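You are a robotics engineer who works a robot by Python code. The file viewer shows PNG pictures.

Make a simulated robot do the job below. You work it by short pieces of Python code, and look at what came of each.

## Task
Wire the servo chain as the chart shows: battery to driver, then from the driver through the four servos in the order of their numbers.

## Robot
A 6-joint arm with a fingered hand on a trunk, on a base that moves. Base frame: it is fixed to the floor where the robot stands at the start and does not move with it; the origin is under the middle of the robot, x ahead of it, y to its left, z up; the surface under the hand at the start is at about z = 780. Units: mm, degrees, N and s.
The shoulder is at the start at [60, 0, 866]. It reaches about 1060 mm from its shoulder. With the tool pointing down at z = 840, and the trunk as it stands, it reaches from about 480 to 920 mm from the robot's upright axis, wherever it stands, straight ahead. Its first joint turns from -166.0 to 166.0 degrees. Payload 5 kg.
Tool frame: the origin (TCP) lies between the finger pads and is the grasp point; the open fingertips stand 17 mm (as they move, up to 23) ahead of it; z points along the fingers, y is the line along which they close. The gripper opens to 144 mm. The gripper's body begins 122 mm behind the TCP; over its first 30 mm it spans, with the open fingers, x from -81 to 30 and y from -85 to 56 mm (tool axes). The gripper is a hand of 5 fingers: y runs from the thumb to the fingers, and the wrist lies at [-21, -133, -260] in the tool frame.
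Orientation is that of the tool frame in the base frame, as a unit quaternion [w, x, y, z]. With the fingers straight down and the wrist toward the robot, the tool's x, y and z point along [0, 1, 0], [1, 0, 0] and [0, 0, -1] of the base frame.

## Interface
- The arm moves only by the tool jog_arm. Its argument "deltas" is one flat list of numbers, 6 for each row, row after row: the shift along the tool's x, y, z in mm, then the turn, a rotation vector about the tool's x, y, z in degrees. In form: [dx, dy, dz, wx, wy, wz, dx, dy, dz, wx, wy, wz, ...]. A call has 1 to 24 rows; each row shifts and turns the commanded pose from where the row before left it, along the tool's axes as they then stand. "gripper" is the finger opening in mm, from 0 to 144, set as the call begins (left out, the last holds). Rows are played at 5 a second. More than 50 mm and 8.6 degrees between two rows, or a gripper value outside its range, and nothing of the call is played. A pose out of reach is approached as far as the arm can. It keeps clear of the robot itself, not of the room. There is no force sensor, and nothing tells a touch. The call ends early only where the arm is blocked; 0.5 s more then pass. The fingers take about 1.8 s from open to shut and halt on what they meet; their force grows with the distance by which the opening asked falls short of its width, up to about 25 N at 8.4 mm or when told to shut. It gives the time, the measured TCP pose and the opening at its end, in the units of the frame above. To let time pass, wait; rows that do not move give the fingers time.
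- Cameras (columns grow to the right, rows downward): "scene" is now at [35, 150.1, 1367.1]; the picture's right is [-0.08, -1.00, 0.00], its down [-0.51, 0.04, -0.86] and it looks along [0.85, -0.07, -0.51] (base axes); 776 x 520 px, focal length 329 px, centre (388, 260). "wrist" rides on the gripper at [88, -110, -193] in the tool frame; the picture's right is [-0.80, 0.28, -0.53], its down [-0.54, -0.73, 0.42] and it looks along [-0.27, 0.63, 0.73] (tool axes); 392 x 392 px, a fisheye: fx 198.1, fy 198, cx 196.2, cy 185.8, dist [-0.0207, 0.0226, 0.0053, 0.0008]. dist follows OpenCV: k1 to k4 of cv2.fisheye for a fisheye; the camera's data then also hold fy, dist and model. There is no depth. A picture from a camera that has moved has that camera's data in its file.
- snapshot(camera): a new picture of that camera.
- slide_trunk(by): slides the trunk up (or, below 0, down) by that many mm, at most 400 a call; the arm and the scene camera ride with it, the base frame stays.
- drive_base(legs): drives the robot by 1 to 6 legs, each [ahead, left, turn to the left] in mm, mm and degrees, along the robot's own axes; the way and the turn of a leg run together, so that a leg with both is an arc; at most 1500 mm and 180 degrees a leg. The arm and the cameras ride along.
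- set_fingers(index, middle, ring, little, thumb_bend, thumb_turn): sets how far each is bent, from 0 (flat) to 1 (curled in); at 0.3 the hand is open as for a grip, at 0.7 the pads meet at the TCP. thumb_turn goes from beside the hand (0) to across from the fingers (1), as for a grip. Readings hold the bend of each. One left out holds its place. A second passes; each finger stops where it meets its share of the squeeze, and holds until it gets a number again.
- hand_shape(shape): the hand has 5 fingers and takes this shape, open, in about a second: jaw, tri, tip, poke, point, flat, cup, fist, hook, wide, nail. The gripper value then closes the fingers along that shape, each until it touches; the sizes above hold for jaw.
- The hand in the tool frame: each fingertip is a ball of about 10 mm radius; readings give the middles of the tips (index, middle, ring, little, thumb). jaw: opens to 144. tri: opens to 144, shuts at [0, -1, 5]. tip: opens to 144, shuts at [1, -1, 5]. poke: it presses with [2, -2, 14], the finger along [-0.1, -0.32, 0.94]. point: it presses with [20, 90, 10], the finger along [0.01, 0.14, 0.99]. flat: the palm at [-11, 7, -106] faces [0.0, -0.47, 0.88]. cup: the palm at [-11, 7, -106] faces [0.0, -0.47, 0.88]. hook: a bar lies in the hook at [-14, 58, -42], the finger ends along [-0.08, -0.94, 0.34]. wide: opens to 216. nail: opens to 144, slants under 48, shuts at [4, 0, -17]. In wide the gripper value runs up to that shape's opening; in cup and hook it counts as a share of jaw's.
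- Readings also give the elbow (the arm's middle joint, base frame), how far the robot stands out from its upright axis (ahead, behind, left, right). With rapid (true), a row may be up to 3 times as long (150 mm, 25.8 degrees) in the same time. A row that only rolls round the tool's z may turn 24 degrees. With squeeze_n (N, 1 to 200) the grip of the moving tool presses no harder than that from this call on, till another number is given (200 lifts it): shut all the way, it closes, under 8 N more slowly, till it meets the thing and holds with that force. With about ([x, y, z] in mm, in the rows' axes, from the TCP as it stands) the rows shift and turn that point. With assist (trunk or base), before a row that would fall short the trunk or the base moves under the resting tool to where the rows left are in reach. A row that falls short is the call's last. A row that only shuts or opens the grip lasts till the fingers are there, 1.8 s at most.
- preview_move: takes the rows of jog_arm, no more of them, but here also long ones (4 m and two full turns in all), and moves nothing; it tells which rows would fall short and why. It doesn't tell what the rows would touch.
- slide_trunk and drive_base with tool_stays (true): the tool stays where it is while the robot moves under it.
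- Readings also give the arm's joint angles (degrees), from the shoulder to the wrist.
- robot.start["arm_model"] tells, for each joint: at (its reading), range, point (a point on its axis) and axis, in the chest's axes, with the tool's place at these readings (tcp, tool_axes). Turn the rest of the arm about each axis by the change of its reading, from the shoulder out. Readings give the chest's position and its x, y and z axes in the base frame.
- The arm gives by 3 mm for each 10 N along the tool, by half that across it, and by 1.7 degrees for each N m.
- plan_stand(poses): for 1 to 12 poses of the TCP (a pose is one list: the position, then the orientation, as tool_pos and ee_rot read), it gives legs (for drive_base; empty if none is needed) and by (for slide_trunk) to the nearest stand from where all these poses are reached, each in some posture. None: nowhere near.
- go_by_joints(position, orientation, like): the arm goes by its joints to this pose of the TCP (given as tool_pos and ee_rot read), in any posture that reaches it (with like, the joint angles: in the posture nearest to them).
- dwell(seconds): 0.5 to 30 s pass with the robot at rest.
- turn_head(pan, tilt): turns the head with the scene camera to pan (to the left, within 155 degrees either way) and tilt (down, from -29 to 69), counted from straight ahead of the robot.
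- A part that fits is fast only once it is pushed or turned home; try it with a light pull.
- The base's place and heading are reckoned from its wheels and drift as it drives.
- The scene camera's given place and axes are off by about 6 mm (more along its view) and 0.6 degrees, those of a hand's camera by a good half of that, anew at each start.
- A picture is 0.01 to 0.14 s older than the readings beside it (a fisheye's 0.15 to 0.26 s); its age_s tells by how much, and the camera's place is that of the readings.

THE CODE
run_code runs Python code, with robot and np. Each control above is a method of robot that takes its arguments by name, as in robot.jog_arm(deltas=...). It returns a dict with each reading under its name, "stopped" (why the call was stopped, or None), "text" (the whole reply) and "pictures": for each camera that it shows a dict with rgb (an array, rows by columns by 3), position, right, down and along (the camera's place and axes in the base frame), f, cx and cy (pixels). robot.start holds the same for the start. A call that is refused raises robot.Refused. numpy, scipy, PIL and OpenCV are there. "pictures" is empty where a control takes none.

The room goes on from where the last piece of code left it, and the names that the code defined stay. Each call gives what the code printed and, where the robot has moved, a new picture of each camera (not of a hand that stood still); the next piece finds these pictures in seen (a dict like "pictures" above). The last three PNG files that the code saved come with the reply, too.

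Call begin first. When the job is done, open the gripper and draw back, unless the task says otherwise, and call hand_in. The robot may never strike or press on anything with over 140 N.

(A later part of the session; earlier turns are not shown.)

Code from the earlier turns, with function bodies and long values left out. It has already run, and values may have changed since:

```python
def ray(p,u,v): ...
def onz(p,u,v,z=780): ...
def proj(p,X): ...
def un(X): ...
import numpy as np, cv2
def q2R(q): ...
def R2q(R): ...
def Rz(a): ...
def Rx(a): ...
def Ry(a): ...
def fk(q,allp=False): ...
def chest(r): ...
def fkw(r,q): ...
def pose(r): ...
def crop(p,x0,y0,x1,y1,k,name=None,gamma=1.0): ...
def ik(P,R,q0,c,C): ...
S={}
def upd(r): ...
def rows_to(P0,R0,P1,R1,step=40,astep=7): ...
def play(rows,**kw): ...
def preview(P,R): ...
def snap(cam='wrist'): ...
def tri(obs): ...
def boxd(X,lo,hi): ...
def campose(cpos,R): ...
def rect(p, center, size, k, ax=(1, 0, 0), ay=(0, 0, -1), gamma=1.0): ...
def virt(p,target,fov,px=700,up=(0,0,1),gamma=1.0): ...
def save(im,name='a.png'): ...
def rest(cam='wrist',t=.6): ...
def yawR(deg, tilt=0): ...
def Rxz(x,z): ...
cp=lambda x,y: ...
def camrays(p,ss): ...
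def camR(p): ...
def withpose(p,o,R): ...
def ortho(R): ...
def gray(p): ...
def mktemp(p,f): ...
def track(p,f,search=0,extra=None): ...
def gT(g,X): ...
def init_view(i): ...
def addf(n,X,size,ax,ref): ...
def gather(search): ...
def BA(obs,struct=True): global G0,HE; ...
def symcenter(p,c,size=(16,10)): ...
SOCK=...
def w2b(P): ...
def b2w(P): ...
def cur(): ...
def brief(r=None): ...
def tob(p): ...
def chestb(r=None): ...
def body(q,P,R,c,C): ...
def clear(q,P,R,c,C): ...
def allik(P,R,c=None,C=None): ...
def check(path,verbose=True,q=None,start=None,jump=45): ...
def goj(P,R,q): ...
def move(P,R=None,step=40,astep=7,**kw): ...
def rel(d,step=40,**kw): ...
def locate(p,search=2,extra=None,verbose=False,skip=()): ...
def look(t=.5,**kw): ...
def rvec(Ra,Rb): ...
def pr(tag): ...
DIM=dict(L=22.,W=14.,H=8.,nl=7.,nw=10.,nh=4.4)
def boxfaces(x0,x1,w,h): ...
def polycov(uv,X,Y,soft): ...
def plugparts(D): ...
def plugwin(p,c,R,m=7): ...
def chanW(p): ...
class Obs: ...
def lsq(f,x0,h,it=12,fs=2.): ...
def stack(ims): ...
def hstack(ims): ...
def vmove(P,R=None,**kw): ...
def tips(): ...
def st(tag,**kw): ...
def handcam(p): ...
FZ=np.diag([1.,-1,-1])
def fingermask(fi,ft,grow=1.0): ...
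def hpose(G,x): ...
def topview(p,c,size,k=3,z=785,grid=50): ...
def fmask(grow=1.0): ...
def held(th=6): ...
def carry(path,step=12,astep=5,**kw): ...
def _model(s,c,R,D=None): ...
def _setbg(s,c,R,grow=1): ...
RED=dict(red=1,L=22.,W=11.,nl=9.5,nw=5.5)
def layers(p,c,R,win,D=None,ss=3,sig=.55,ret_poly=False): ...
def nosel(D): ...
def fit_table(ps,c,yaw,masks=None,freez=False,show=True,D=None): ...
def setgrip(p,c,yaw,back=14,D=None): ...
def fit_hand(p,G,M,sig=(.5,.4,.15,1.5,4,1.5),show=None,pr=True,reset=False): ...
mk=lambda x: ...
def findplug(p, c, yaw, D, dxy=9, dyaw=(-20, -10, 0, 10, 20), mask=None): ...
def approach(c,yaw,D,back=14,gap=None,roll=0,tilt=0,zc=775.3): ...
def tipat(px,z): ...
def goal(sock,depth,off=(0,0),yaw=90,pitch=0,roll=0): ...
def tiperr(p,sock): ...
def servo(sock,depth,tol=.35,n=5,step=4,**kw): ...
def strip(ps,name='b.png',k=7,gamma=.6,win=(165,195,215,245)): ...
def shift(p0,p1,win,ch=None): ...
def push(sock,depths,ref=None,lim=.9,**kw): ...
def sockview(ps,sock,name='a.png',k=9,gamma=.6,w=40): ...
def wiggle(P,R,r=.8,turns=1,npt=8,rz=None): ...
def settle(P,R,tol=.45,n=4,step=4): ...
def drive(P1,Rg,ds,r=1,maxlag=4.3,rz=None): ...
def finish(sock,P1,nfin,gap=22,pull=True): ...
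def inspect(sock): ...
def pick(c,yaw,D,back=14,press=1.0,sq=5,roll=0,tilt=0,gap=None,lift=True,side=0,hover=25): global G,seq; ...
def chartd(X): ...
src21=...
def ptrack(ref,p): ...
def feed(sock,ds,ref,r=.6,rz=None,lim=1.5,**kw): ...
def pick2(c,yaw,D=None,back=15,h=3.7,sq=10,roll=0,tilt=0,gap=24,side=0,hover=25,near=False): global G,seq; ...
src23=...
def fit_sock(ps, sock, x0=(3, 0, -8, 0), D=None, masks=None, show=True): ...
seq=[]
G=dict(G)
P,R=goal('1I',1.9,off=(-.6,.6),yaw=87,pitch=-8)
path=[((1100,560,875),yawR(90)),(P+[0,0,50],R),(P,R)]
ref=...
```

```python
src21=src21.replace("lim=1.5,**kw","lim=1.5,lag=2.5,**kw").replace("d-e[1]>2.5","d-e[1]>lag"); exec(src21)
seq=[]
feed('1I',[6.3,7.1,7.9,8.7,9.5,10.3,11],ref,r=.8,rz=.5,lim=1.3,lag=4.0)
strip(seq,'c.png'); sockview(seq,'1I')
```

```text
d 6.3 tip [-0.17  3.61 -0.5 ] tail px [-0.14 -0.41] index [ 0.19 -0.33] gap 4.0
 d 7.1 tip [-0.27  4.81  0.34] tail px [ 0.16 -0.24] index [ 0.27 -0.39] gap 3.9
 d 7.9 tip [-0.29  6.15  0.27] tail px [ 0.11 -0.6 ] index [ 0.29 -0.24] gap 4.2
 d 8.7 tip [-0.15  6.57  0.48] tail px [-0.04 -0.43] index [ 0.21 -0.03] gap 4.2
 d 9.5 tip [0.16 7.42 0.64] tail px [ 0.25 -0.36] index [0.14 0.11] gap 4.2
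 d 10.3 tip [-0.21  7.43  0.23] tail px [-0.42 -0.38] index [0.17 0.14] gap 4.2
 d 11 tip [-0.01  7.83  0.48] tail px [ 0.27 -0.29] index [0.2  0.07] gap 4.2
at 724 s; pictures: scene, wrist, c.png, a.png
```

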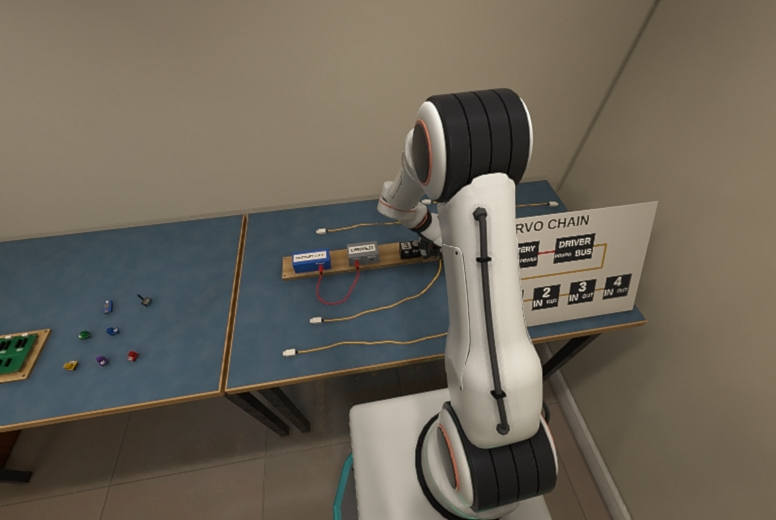

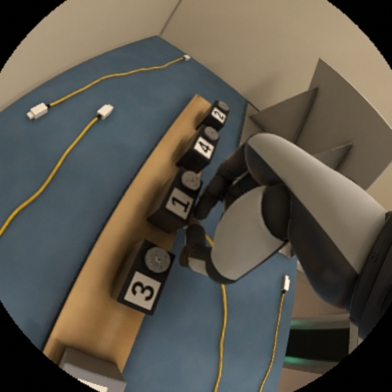

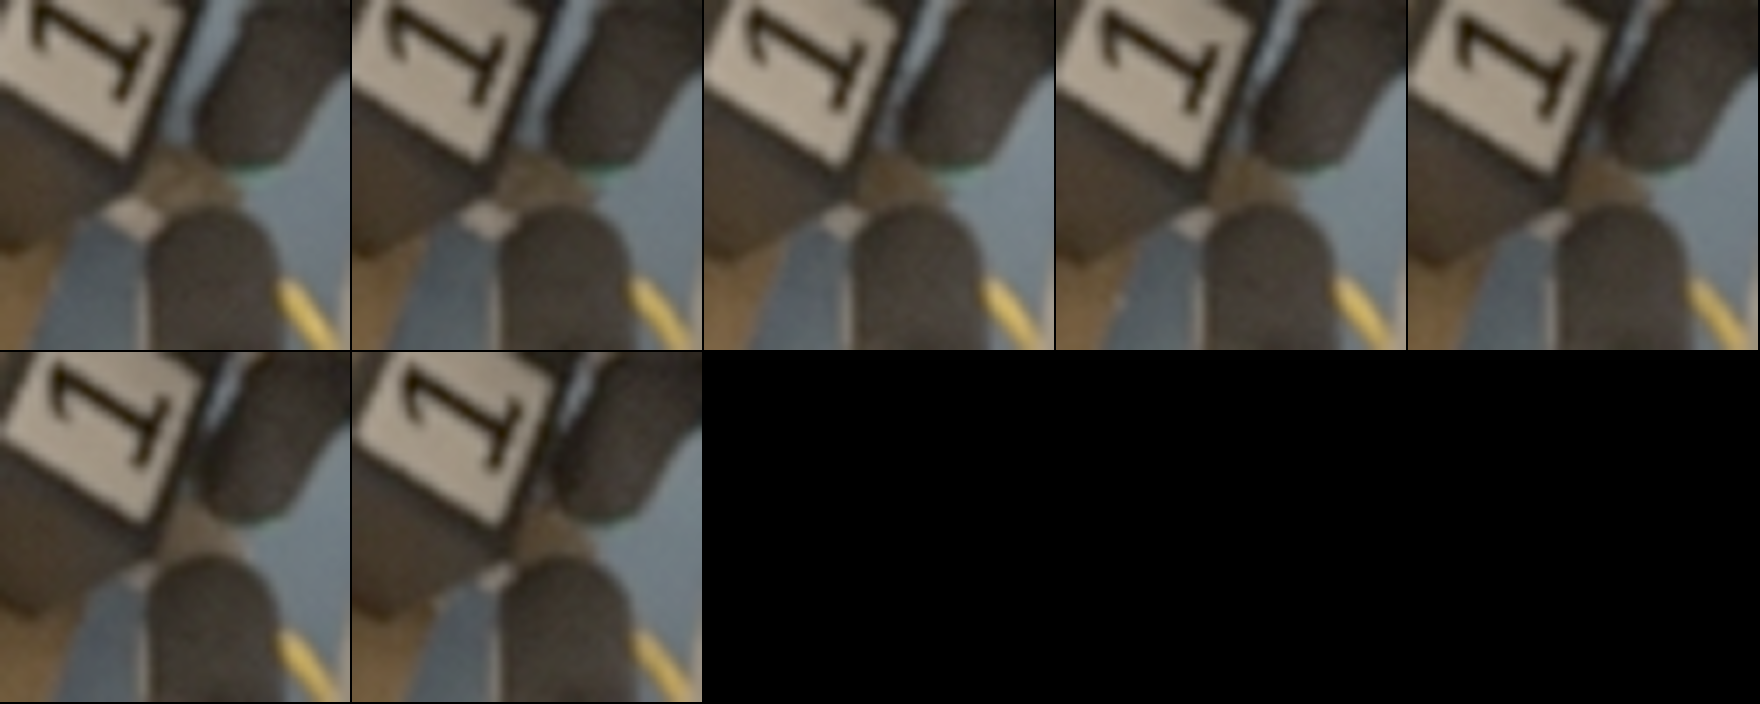

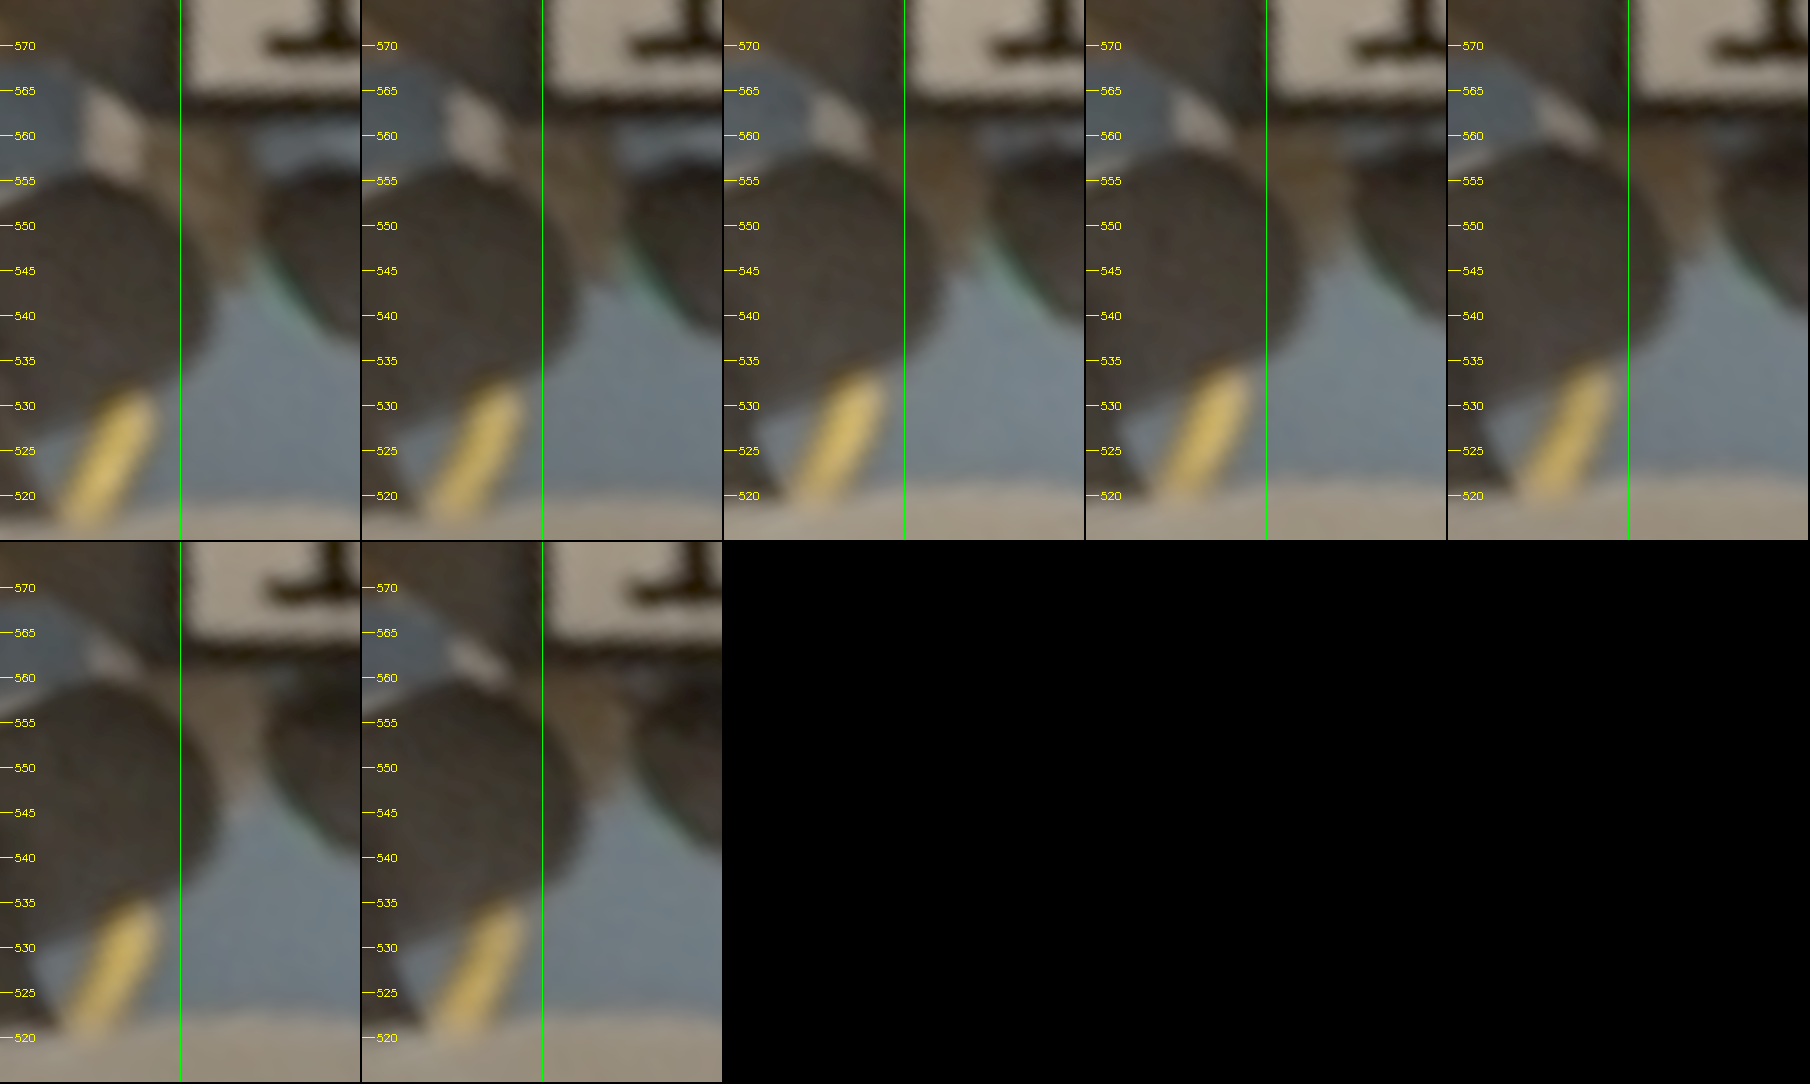

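```python
seq=[]
print(goal('1I',7.3))
vmove(*goal('1I',7.3),step=1)
p=st('eased')
play([[0]*6],gripper=22)
p=st('open')
rel([0,0,25],step=6)
p=st('up25')
rel([0,0,45],step=15)
p=st('up70')
save(hstack([cv2.resize(q['rgb'],None,fx=1.5,fy=1.5) for q in seq]),'a.png')
sockview(seq,'1I','b.png')
```

```text
(array([1047.63,  547.5 ,  811.6 ]), array([[ 2.22044605e-16,  1.00000000e+00,  0.00000000e+00],
       [ 1.00000000e+00, -2.22044605e-16,  0.00000000e+00],
       [ 0.00000000e+00,  0.00000000e+00, -1.00000000e+00]]))
eased [1047.32  547.47  812.13] [0.   0.11 0.05] ([5.6, 13.2, -14.9], [3.2, -15.5, -16.7], 4.2)
open [1047.8   547.51  811.25] [0.05 0.13 0.02] ([4.0, 22.0, -15.7], [3.1, -22.8, -17.9], 23.2)
up25 [1047.77  548.19  836.66] [0.03 0.12 0.01] ([4.0, 22.0, -15.7], [3.1, -22.8, -17.9], 23.2)
up70 [1047.03  547.55  880.47] [ 0.11  0.15 -0.02] ([4.0, 22.0, -15.7], [3.1, -22.8, -17.9], 23.2)
at 731 s; pictures: scene, wrist, b.png
```

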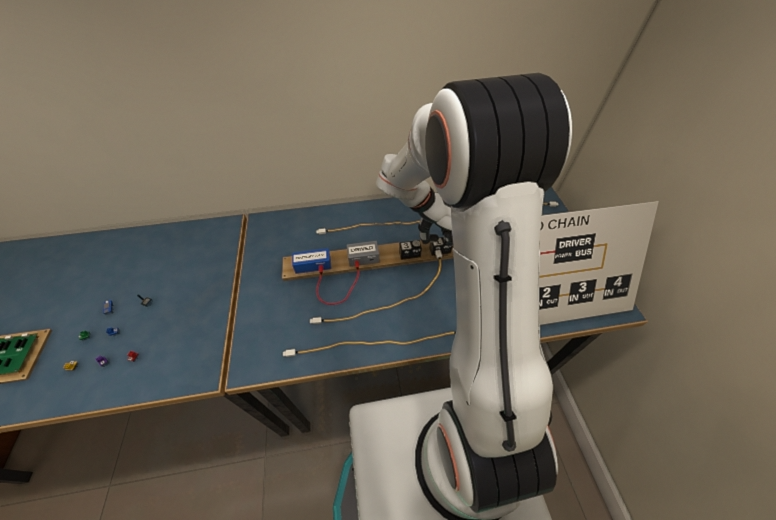

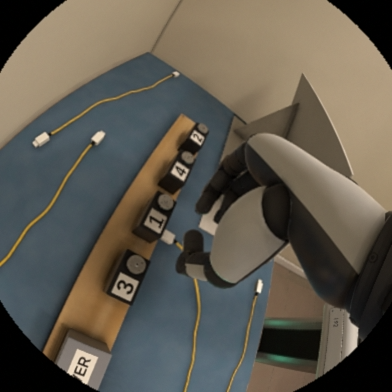

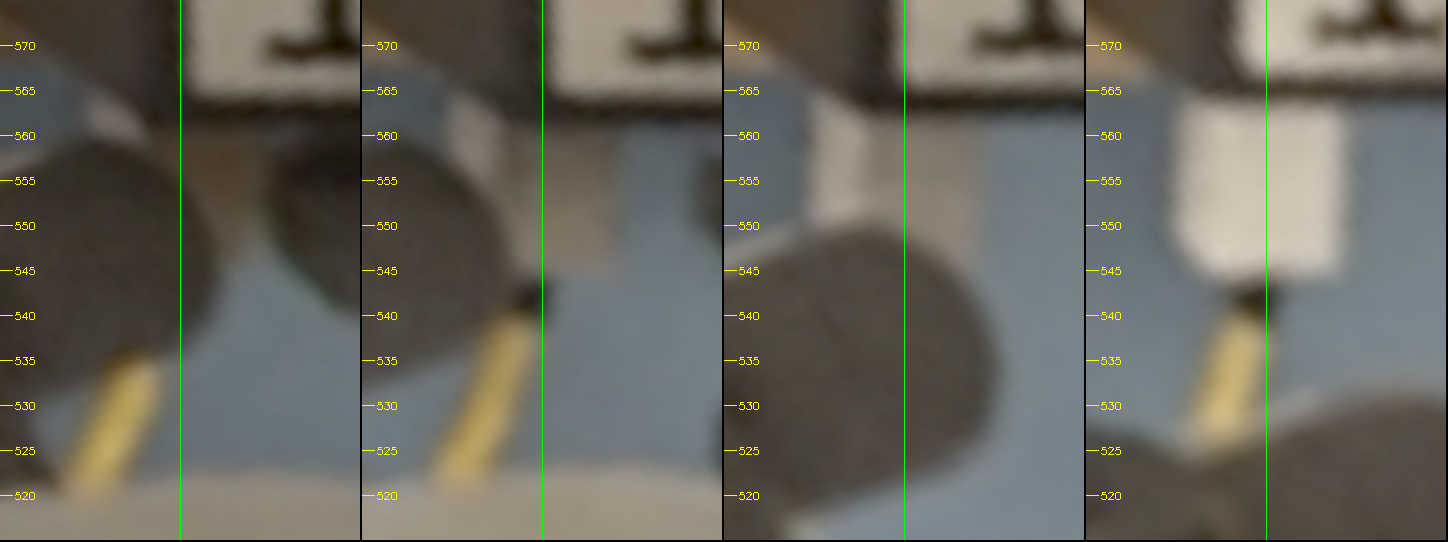

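```python
seq=[]
path=[((1110,600,880),yawR(135)),((1200,575,880),yawR(100))]
print(check(path))
move(*path[0]); st('v1')
move(*path[1]); st('v2')
r=fit_sock(seq,'1I',x0=(7,0,0,0),masks=[fmask(2)]*2)
print(r)
sockview(seq,'1I','b.png')
```

```text
[1110.  600.  880.] q [ 12.  23. 116. -73.  25.  87.] err 0.0 jump 9
  [1200.  575.  880.] q [ 15.  29. 106. -68.  49.  94.] err 0.0 jump 6
  {'table': (127, 'knuckles'), 'board': (61, 'knuckles'), 'wall': (188, 'cam'), 'rwall': (273, 'knuckles'), 'chart': (26, 'palm')} True
True
v1 [1111.45  600.78  882.62] [ 0.13 -0.2   0.02] ([4.0, 22.0, -15.7], [3.1, -22.8, -17.9], 23.2)
v2 [1200.68  575.7   881.96] [-0.21 -0.13  0.07] ([4.0, 22.0, -15.7], [3.1, -22.8, -17.9], 23.2)
1I depth 6.55 yaw 1.0 pitch -7.6 roll -0.7 off -0.46 0.78
(array([1045.58200124,  567.55069086,  816.61705881]), array([[-0.01721872, -0.99979865, -0.01030448],
       [ 0.99102956, -0.01569984, -0.13271744],
       [ 0.13252893, -0.01249726,  0.99110035]]), array([ 6.54662388,  0.99538985, -7.61575434, -0.72243198, -0.45580531,
        0.77714426]))
at 736 s; pictures: scene, wrist, f.png, b.png
```

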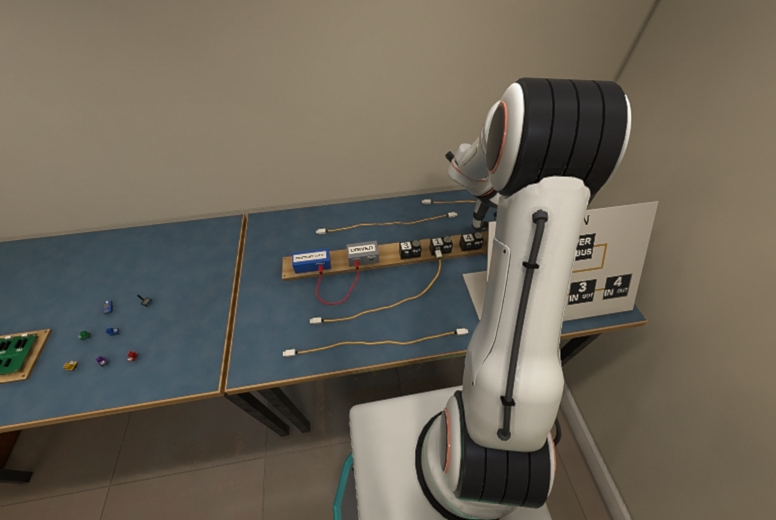

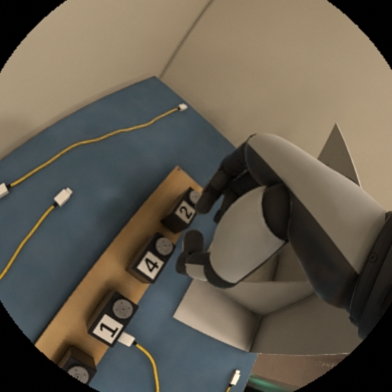

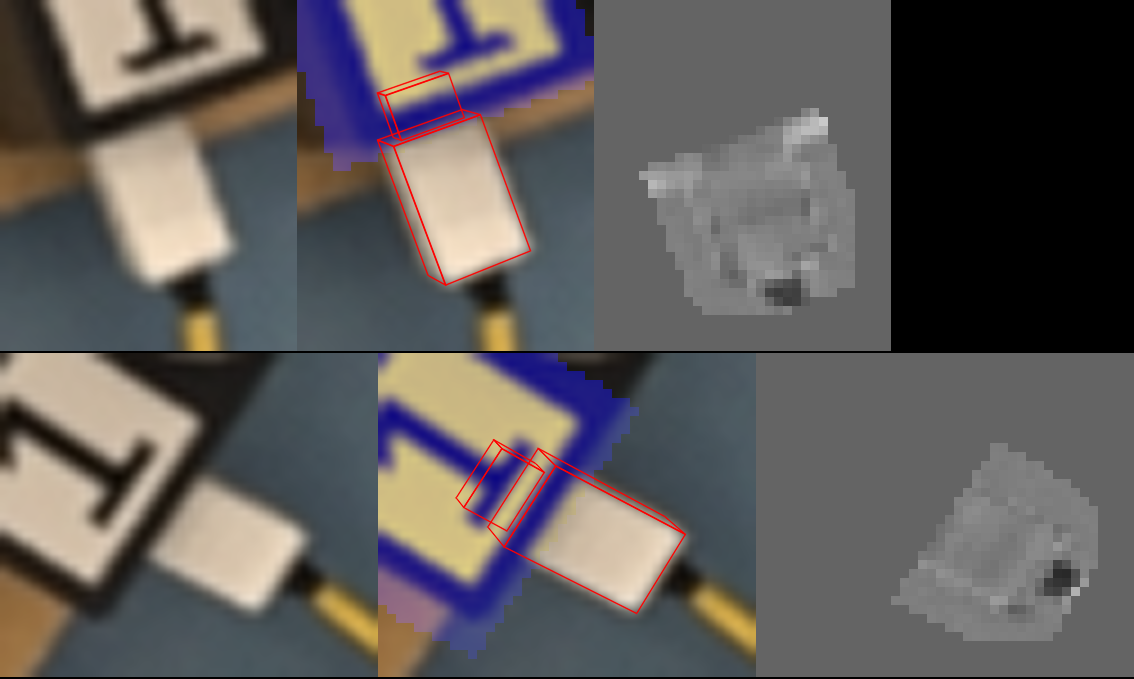

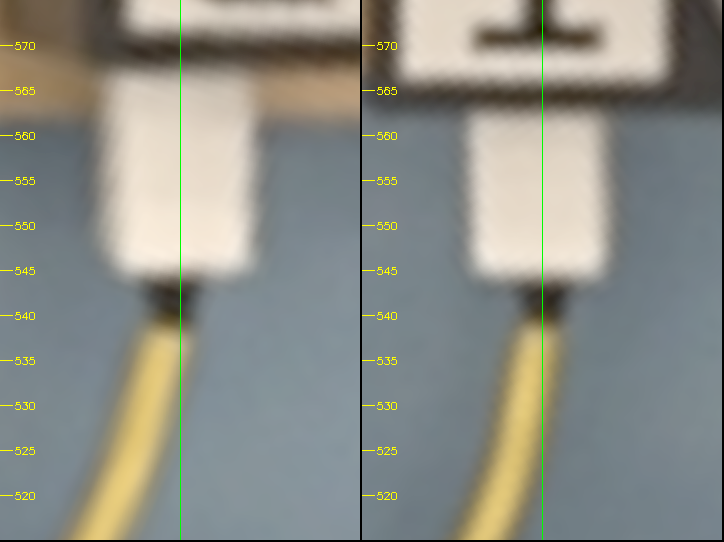

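```python
path=[((1090,600,885),yawR(150)),((1085,590,885),yawR(165))]
print(check(path))
move(*path[0]); st('v3')
move(*path[1]); st('v4')
print([q['position'].round(0) for q in seq])
r=fit_sock(seq,'1I',x0=(7,0,0,0),masks=[fmask(2)]*4)
sockview(seq,'1I','b.png')
```

```text
[1090.  600.  885.] q [ 14.  21. 119. -69.  13.  76.] err 0.0 jump 7
  [1085.  590.  885.] q [  18.   20.  120. -154.   -4.  154.] err 0.0 jump 85
  {'table': (130, 'knuckles'), 'board': (64, 'knuckles'), 'wall': (198, 'knuckles'), 'rwall': (287, 'knuckles'), 'chart': (9, 'palm')} False
False
v3 [1093.32  601.71  887.53] [0.23 0.05 0.21] ([4.0, 22.0, -15.7], [3.1, -22.8, -17.9], 23.2)
v4 [1086.62  591.38  887.24] [ 0.26 -0.47 -1.64] ([4.0, 22.0, -15.7], [3.1, -22.8, -17.9], 23.2)
[array([ 973.,  585., 1073.]), array([1079.,  643., 1073.]), array([ 964.,  550., 1079.]), array([ 971.,  512., 1077.])]
1I depth 6.51 yaw 1.2 pitch -6.4 roll -0.9 off -0.47 0.38
at 741 s; pictures: scene, wrist, f.png, b.png
```

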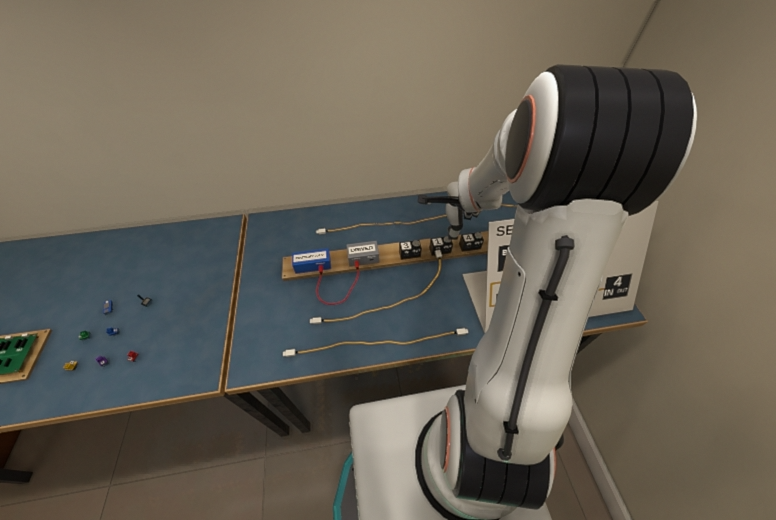

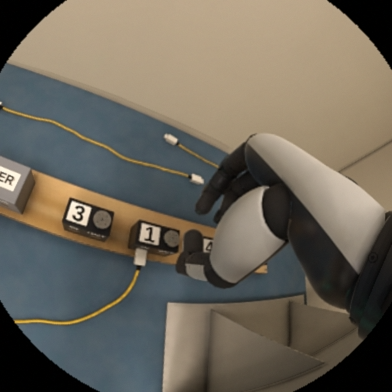

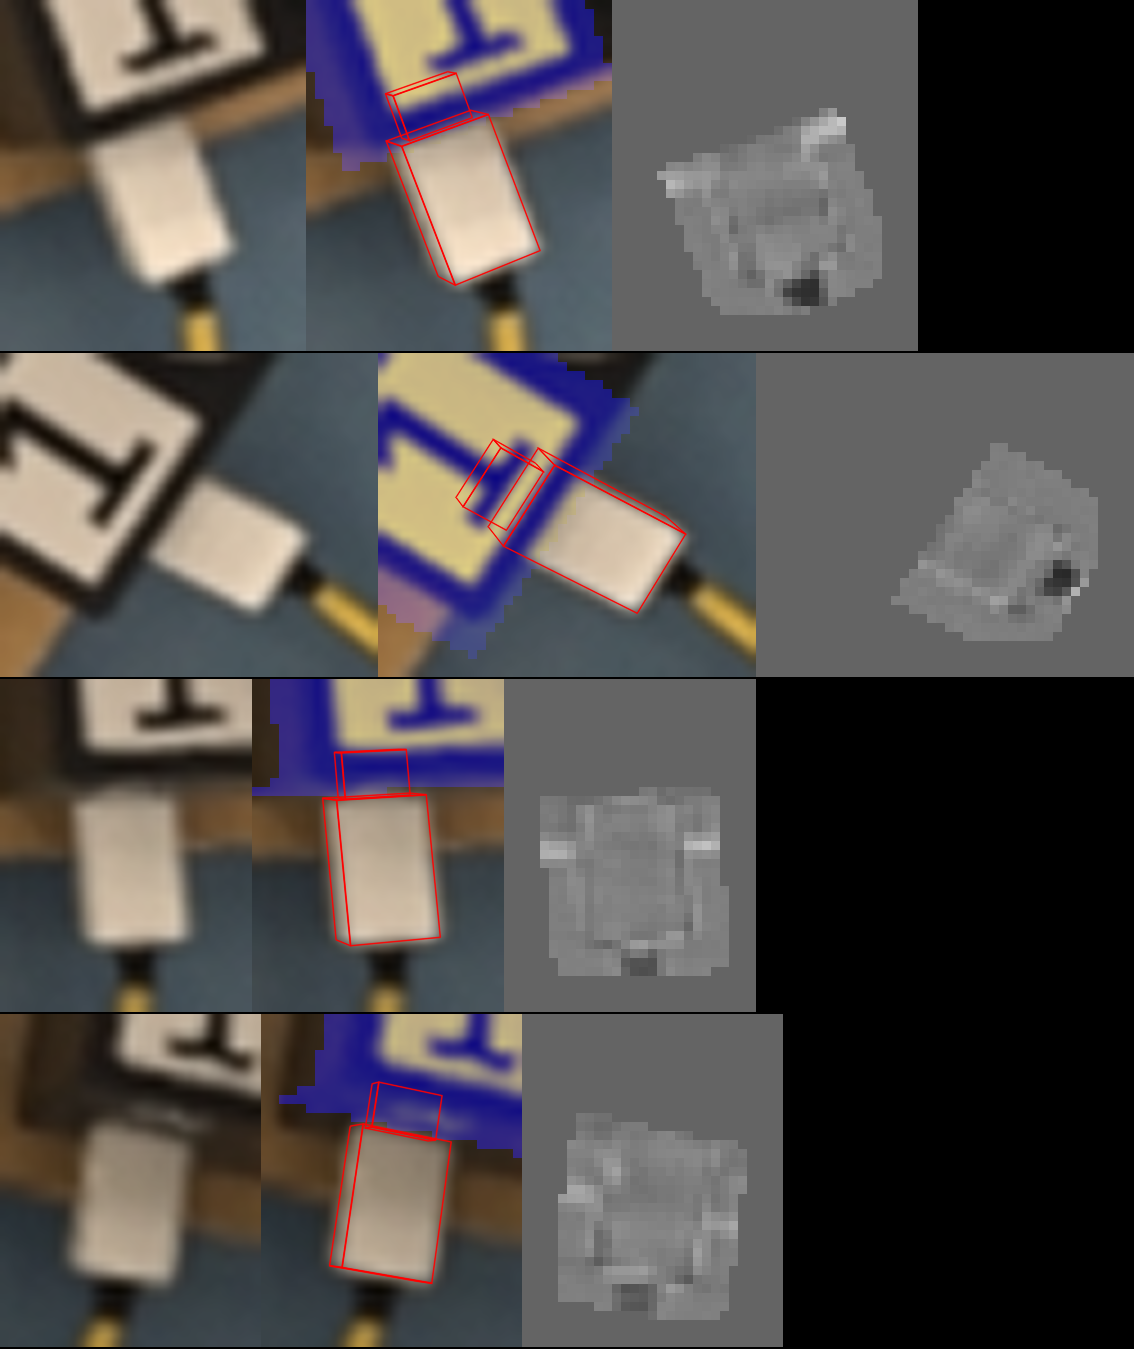

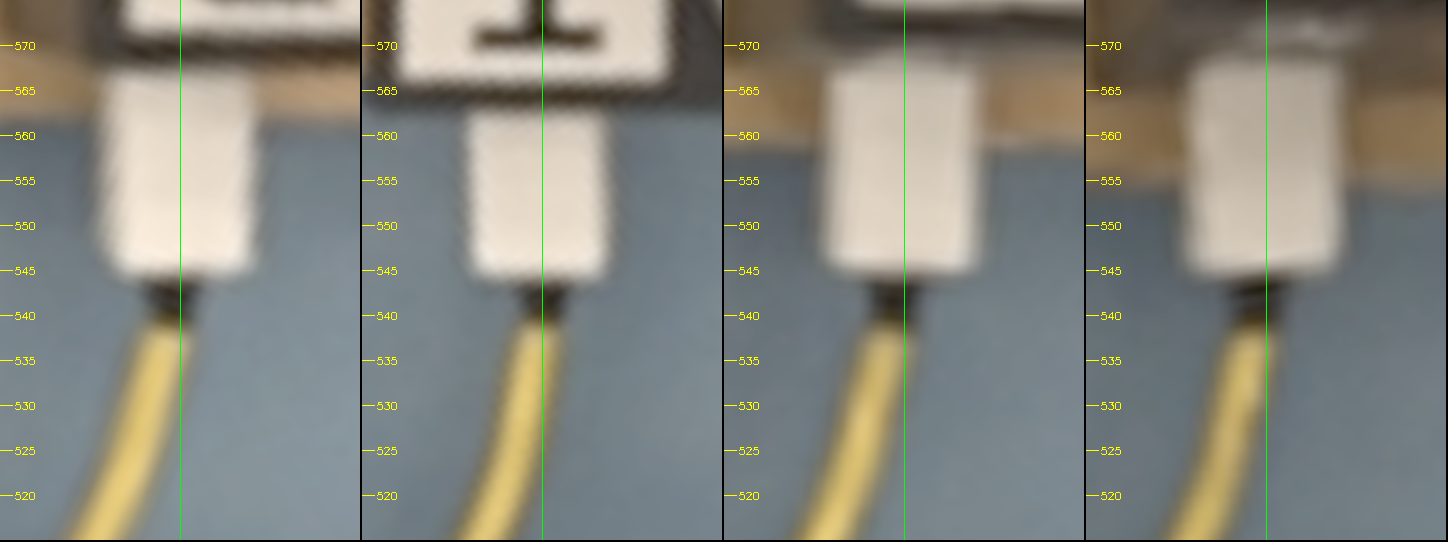

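```python
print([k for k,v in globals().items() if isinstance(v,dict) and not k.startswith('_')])
for k in ['DIM','DR','DIMR','RED']:
    if k in globals(): print(k,globals()[k])
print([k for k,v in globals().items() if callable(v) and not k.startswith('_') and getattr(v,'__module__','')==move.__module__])
seq1I=list(seq)
brief()
```

```text
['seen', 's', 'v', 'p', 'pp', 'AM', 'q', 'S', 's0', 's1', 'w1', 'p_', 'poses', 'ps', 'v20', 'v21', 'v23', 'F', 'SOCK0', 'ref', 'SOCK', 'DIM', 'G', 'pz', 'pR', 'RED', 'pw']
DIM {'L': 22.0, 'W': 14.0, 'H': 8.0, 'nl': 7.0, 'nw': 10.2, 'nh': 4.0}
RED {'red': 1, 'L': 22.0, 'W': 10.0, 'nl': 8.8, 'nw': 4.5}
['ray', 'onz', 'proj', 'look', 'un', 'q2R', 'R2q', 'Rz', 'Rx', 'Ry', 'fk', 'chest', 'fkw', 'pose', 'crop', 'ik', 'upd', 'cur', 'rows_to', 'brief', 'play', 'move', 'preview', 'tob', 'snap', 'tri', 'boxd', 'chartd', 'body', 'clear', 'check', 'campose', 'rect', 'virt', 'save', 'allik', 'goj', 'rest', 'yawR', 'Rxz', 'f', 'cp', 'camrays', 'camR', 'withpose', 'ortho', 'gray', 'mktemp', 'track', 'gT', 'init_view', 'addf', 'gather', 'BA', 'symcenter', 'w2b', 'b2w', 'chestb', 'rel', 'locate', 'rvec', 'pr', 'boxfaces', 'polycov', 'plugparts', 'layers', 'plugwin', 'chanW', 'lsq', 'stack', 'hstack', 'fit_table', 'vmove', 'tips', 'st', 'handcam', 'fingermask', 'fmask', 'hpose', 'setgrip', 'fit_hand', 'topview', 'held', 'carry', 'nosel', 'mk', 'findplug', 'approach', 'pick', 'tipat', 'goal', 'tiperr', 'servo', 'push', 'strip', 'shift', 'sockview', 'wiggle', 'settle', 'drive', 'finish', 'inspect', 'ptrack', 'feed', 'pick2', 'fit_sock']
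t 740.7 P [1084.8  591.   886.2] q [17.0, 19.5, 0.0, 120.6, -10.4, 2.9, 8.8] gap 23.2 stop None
at 741 s; pictures: none, as the robot has not moved
```

```python
seq=[]
path=[((1060,600,890),yawR(160)),((1030,600,890),yawR(145)),((960,575,885),yawR(100)),((865,600,885),yawR(135)),((850,600,885),yawR(150))]
ok=check(path)
print(ok)
```

```text
[1060.  600.  890.] q [ 13.  20. 120. -53.   7.  55.] err 0.0 jump 46
  [1030.  600.  890.] q [  5.  20. 120. -73.  23.  86.] err 0.0 jump 31
  [960. 575. 885.] q [-11.  28. 108. -64.  66. 105.] err 0.0 jump 9
  [865. 600. 885.] q [-18.  25. 113. -70.  46.  97.] err 0.0 jump 5
  [850. 600. 885.] q [-16.  22. 117. -73.  34.  93.] err 0.0 jump 12
  {'table': (133, 'knuckles'), 'board': (67, 'knuckles'), 'wall': (188, 'cam'), 'rwall': (408, 'knuckles'), 'chart': (32, 'palm')} False
False
at 741 s; pictures: none, as the robot has not moved
```

```python
move(*path[0],step=10,astep=2); brief()
move(*path[1],step=15,astep=3); brief()
move(*path[2]); st('w1')
move(*path[3]); st('w2')
move(*path[4]); st('w3')
print([q['position'].round(0) for q in seq])
try:
    r=fit_sock(seq,'DP',x0=(8.8,0,0,0),D=RED,masks=[fmask(2)]*3)
except Exception as e: print('ERR',e)
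sockview(seq,'DP','b.png')
```

```text
t 742.0 P [1059.8  601.5  889.8] q [12.1, 19.4, 0.0, 119.8, -61.9, 8.5, 65.1] gap 23.2 stop None
t 743.5 P [1029.7  601.9  890. ] q [4.0, 19.9, 0.0, 119.2, -74.7, 24.5, 88.3] gap 23.2 stop None
w1 [961.16 580.01 886.58] [ 0.1  -0.55 -1.73] ([4.0, 22.0, -15.7], [3.1, -22.8, -17.9], 23.2)
!! off [0.2 7.  0.1] None
w2 [866.97 607.77 886.08] [ 0.14 -0.69 -1.98] ([4.0, 22.0, -15.7], [3.1, -22.8, -17.9], 23.2)
!! off [1.1 9.6 0. ] None
w3 [851.34 608.47 886.39] [ 0.56 -0.38 -1.81] ([4.0, 22.0, -15.7], [3.1, -22.8, -17.9], 23.2)
[array([ 840.,  650., 1077.]), array([ 726.,  597., 1075.]), array([ 719.,  561., 1076.])]
DP depth 9.11 yaw -2.0 pitch -2.0 roll -0.6 off -0.07 2.23
at 750 s; pictures: scene, wrist, f.png, b.png
```

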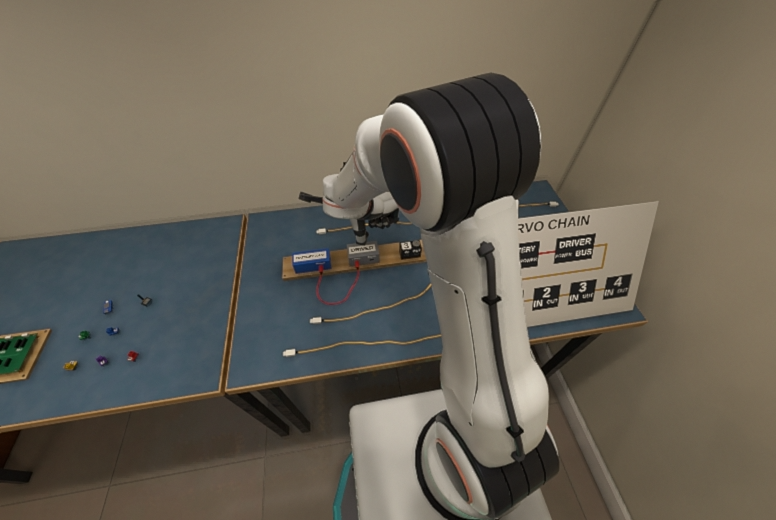

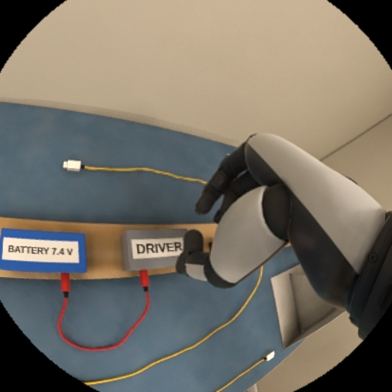

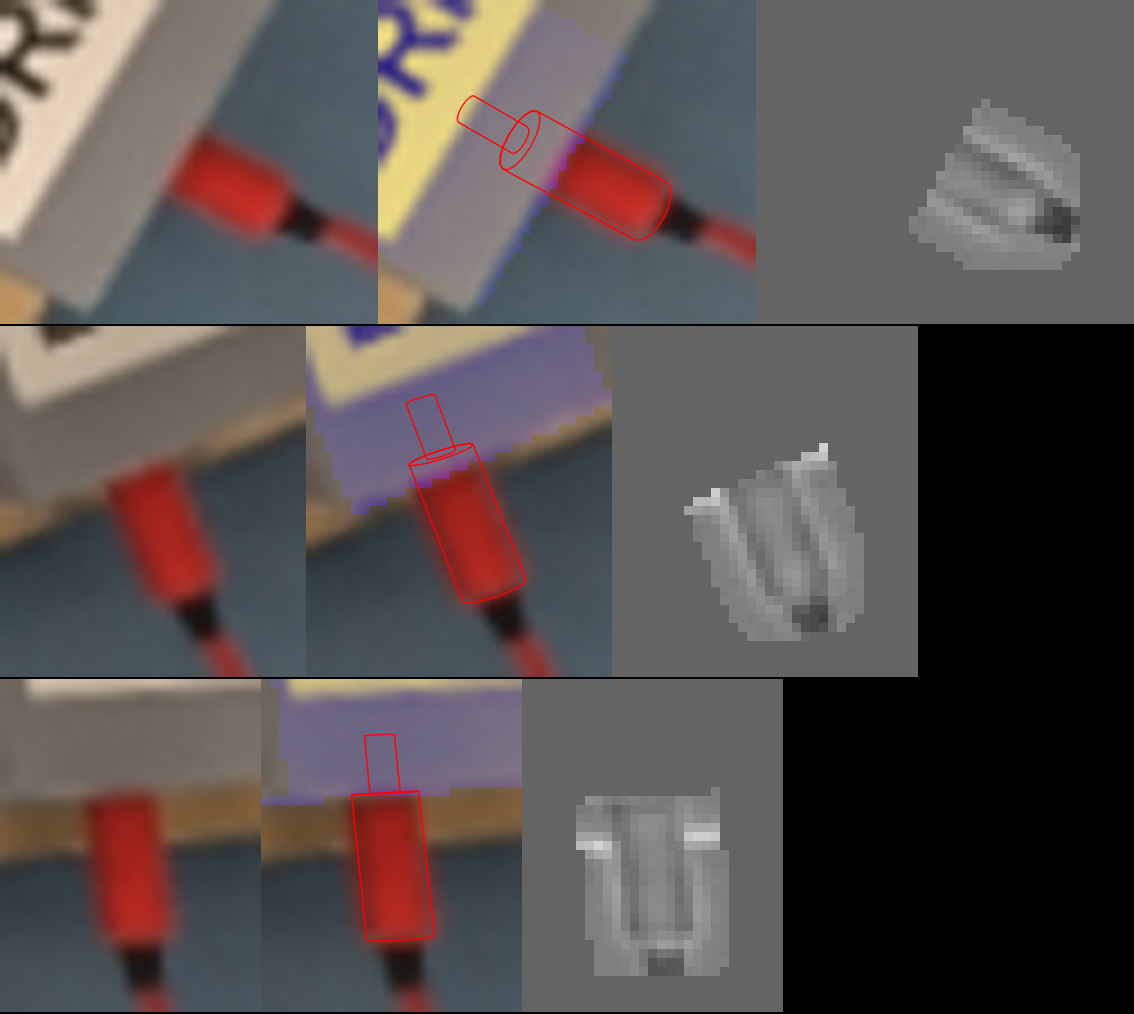

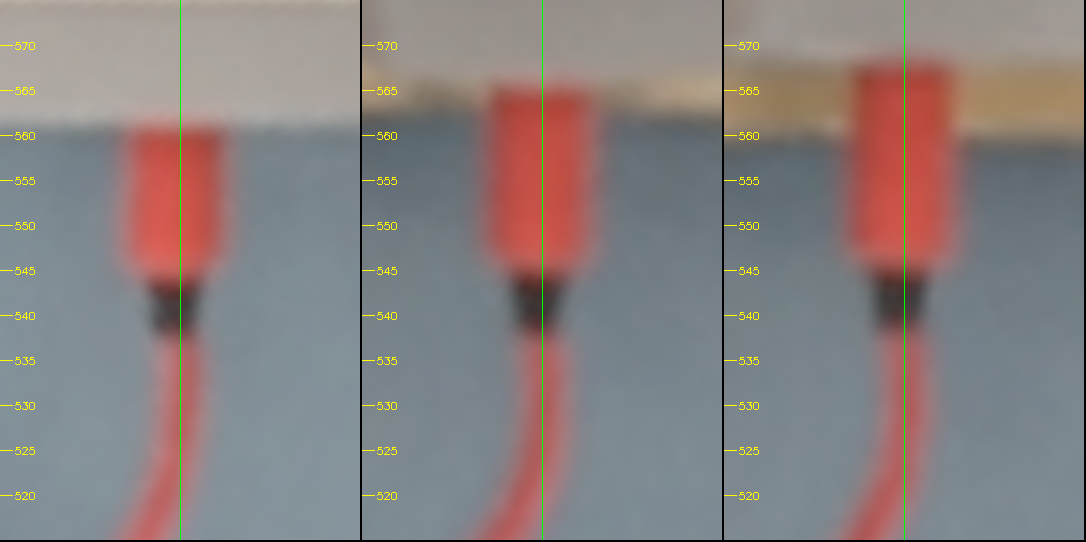

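```python
print(cur())
print(S['cmd'])
import dis
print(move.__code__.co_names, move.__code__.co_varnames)
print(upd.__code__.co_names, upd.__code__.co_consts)
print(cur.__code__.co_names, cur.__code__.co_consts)
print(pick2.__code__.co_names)
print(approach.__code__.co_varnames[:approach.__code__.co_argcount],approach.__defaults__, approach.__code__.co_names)
dis.dis(move)
```

```text
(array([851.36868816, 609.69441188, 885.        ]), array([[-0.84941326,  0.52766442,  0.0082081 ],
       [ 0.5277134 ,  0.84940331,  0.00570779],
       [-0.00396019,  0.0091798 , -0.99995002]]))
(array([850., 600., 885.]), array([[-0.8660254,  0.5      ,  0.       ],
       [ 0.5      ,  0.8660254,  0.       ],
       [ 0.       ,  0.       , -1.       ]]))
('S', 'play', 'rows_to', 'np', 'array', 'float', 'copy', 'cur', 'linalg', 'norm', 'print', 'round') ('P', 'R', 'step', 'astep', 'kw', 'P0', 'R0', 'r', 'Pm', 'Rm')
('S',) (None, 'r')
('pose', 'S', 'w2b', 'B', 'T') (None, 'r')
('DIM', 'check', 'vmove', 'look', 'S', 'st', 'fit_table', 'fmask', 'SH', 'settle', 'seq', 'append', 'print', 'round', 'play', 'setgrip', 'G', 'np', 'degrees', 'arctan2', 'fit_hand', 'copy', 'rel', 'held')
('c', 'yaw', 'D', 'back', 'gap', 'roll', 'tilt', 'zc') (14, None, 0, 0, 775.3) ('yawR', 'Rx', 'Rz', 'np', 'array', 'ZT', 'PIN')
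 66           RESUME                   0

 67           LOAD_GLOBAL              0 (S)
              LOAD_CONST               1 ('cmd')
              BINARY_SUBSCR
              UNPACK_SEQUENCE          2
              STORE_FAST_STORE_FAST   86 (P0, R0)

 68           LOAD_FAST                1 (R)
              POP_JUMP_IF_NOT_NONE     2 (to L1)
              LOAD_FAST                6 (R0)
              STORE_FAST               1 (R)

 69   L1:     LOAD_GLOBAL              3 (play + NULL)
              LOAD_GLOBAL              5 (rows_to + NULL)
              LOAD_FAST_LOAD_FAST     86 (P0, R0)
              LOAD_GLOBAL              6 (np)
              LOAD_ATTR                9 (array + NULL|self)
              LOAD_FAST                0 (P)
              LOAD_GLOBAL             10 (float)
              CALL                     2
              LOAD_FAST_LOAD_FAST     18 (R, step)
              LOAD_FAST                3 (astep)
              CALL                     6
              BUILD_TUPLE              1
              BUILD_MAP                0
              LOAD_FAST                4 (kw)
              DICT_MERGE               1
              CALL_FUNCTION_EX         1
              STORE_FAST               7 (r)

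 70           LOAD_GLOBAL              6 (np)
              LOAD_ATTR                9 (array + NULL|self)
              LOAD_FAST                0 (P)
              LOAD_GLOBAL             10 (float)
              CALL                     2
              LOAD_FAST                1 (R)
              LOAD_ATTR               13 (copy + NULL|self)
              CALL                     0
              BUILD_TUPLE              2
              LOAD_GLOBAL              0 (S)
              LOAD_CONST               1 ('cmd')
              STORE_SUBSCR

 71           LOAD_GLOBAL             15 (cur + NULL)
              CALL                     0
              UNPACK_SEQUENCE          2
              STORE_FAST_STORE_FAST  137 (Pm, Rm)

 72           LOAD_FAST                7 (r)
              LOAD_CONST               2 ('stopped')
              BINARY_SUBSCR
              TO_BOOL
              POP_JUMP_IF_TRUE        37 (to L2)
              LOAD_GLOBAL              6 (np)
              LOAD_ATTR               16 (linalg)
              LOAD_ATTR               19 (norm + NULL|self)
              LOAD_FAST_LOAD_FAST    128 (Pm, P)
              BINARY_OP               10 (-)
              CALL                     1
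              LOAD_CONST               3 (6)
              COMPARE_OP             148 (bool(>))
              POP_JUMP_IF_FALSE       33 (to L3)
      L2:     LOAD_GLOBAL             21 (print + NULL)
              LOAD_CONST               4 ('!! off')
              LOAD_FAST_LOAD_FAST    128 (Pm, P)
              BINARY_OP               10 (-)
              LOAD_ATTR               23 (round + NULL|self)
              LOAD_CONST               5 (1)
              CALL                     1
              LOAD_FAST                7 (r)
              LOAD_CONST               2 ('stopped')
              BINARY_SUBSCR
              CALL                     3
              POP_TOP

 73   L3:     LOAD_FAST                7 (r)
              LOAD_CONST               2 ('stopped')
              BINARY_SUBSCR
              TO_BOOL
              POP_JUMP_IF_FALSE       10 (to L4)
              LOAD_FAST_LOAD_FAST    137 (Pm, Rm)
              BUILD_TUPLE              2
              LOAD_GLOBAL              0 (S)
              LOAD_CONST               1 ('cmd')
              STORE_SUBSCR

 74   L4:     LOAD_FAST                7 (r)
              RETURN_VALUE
at 750 s; pictures: none, as the robot has not moved
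```

```python
def resync(p=None,b=(0.8,0.5,1.5)):
    if p is None: p=look()
    S['cmd']=(p['Pv']-np.array(b),ortho(p['Rv'])); S['bias']=np.array(b,float)
def go(path,step=40,astep=7,jump=45,verbose=False,**kw):
    if not check(path,verbose,jump=jump):
        print('REFUSED'); check(path,True,jump=jump); return False
    for P,R in path: move(P,R,step=step,astep=astep,**kw)
    return True
resync(seq[-1])
seq=[]
if go([((800,560,890),yawR(165)),((740,480,880),yawR(180))]):
    p=st('a')
    save(topview(p,(720,420),(360,260),k=3),'a.png')
```

```text
a [742.66 481.02 881.54] [-0.21  0.12 -0.2 ] ([4.0, 22.0, -15.7], [3.1, -22.8, -17.9], 23.2)
at 753 s; pictures: scene, wrist, a.png
```

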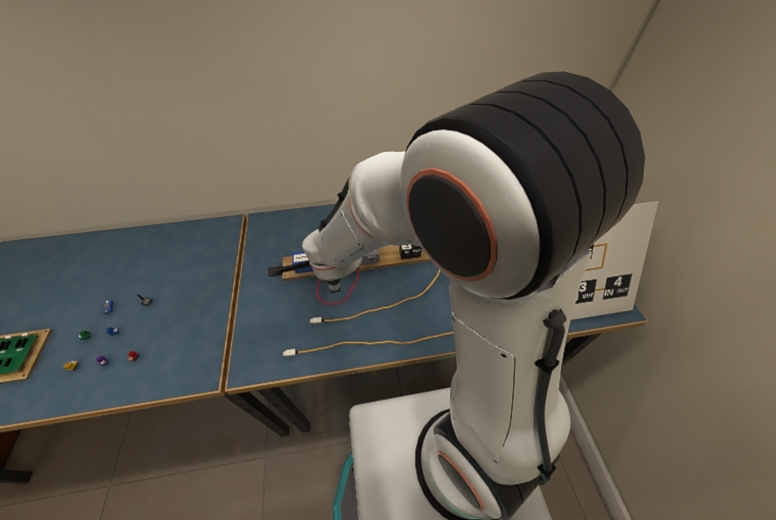

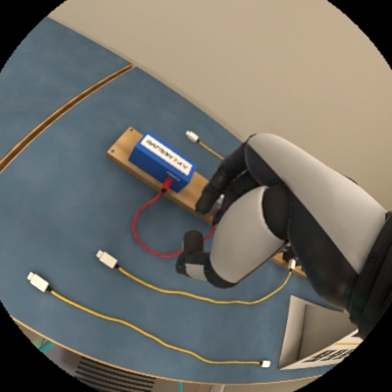

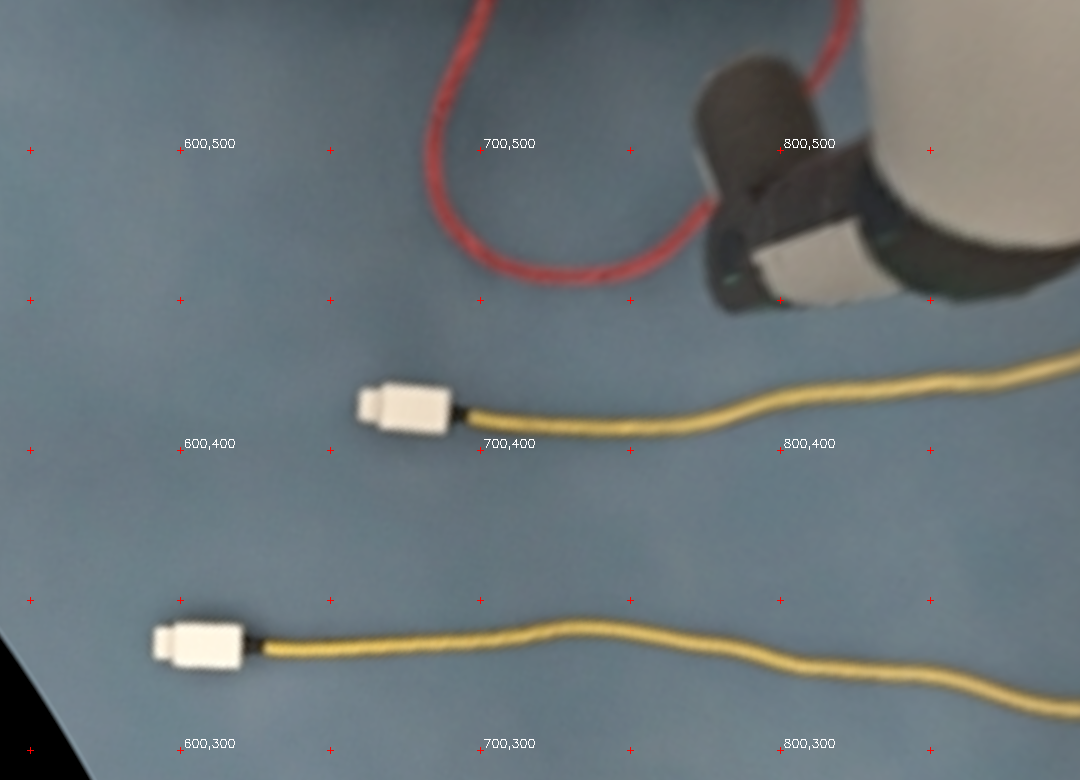

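```python
SH=[]
r=findplug(p,(667,415,783.1),176,DIM,mask=fmask(2)); print(r)
```

```text
coarse [  0.99 667.   414.5  176.  ]
fit [667.11 414.62 783.1  174.92] rms 4.7
(array([667.10596181, 414.62283793, 783.10002638]), np.float64(174.92020044314867))
at 753 s; pictures: none, as the robot has not moved
```

```python
c,yaw=r
S['th']=3
seq=[]
res=pick2(c,yaw,back=15,h=3.7,sq=12)
print(res if not isinstance(res,dict) else 'pic'); brief()
print({k:G[k] for k in ['c','tip','px','T'] if k in G})
save(hstack([cv2.resize(crop_,None,fx=4,fy=4,interpolation=cv2.INTER_CUBIC) for crop_ in [q['rgb'][180:270,150:240] for q in seq[-4:]]]),'a.png')
```

```text
pre [688.54 414.73 786.32] [-0.23 -0.18 -0.  ] ([4.0, 22.0, -15.7], [3.1, -22.8, -17.9], 23.2)
fit [667.44 414.94 783.1  175.17] rms 4.8
down [-0.81  0.23 -0.31] 3
fit [667.34 414.48 783.1  174.74] rms 4.4
shut [687.   413.71 780.02] [-0.13 -0.13 -0.23] ([4.7, 12.9, -14.9], [3.2, -16.6, -18.3], 5.6)
fit [667.35 414.57 783.1  174.91] rms 5.1
grip [19.64 -0.87 -3.13] yaw in hand 0.0
  hand [ 0.04  0.02  0.02 -2.28  0.29 -0.19] tip [26.68 -0.81 -3.06] px [178.03 215.92] [183.08 219.01] rms 4.3 con 127
up [688.29 414.35 783.18] [-0.24 -0.15 -0.22] ([4.7, 12.8, -15.1], [2.9, -15.8, -17.8], 5.3)
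  hand [ 0.27  0.42 -0.01 -2.03  1.8   0.52] tip [26.9  -1.48 -2.45] px [177.42 216.45] [182.58 219.44] rms 4.7 con 119
up [687.74 414.33 797.92] [-0.04 -0.09 -0.24] ([4.7, 12.8, -15.1], [2.9, -15.8, -17.8], 5.3)
  hand [ 0.41  0.56  0.   -1.54  0.09  1.7 ] tip [27.04 -2.08 -3.1 ] px [177.4  216.65] [182.54 219.59] rms 5.7 con 124
True
t 767.0 P [687.  414.5 796.4] q [-43.0, 22.0, 0.0, 137.3, -109.3, 31.6, 136.6] gap 5.3 stop None
{'c': array([19.6433112 , -0.87474326, -3.12830878]), 'tip': array([27.04090117, -2.08210646, -3.10259766]), 'px': array([177.40317322, 216.65313066])}
at 767 s; pictures: scene, wrist, a.png
```

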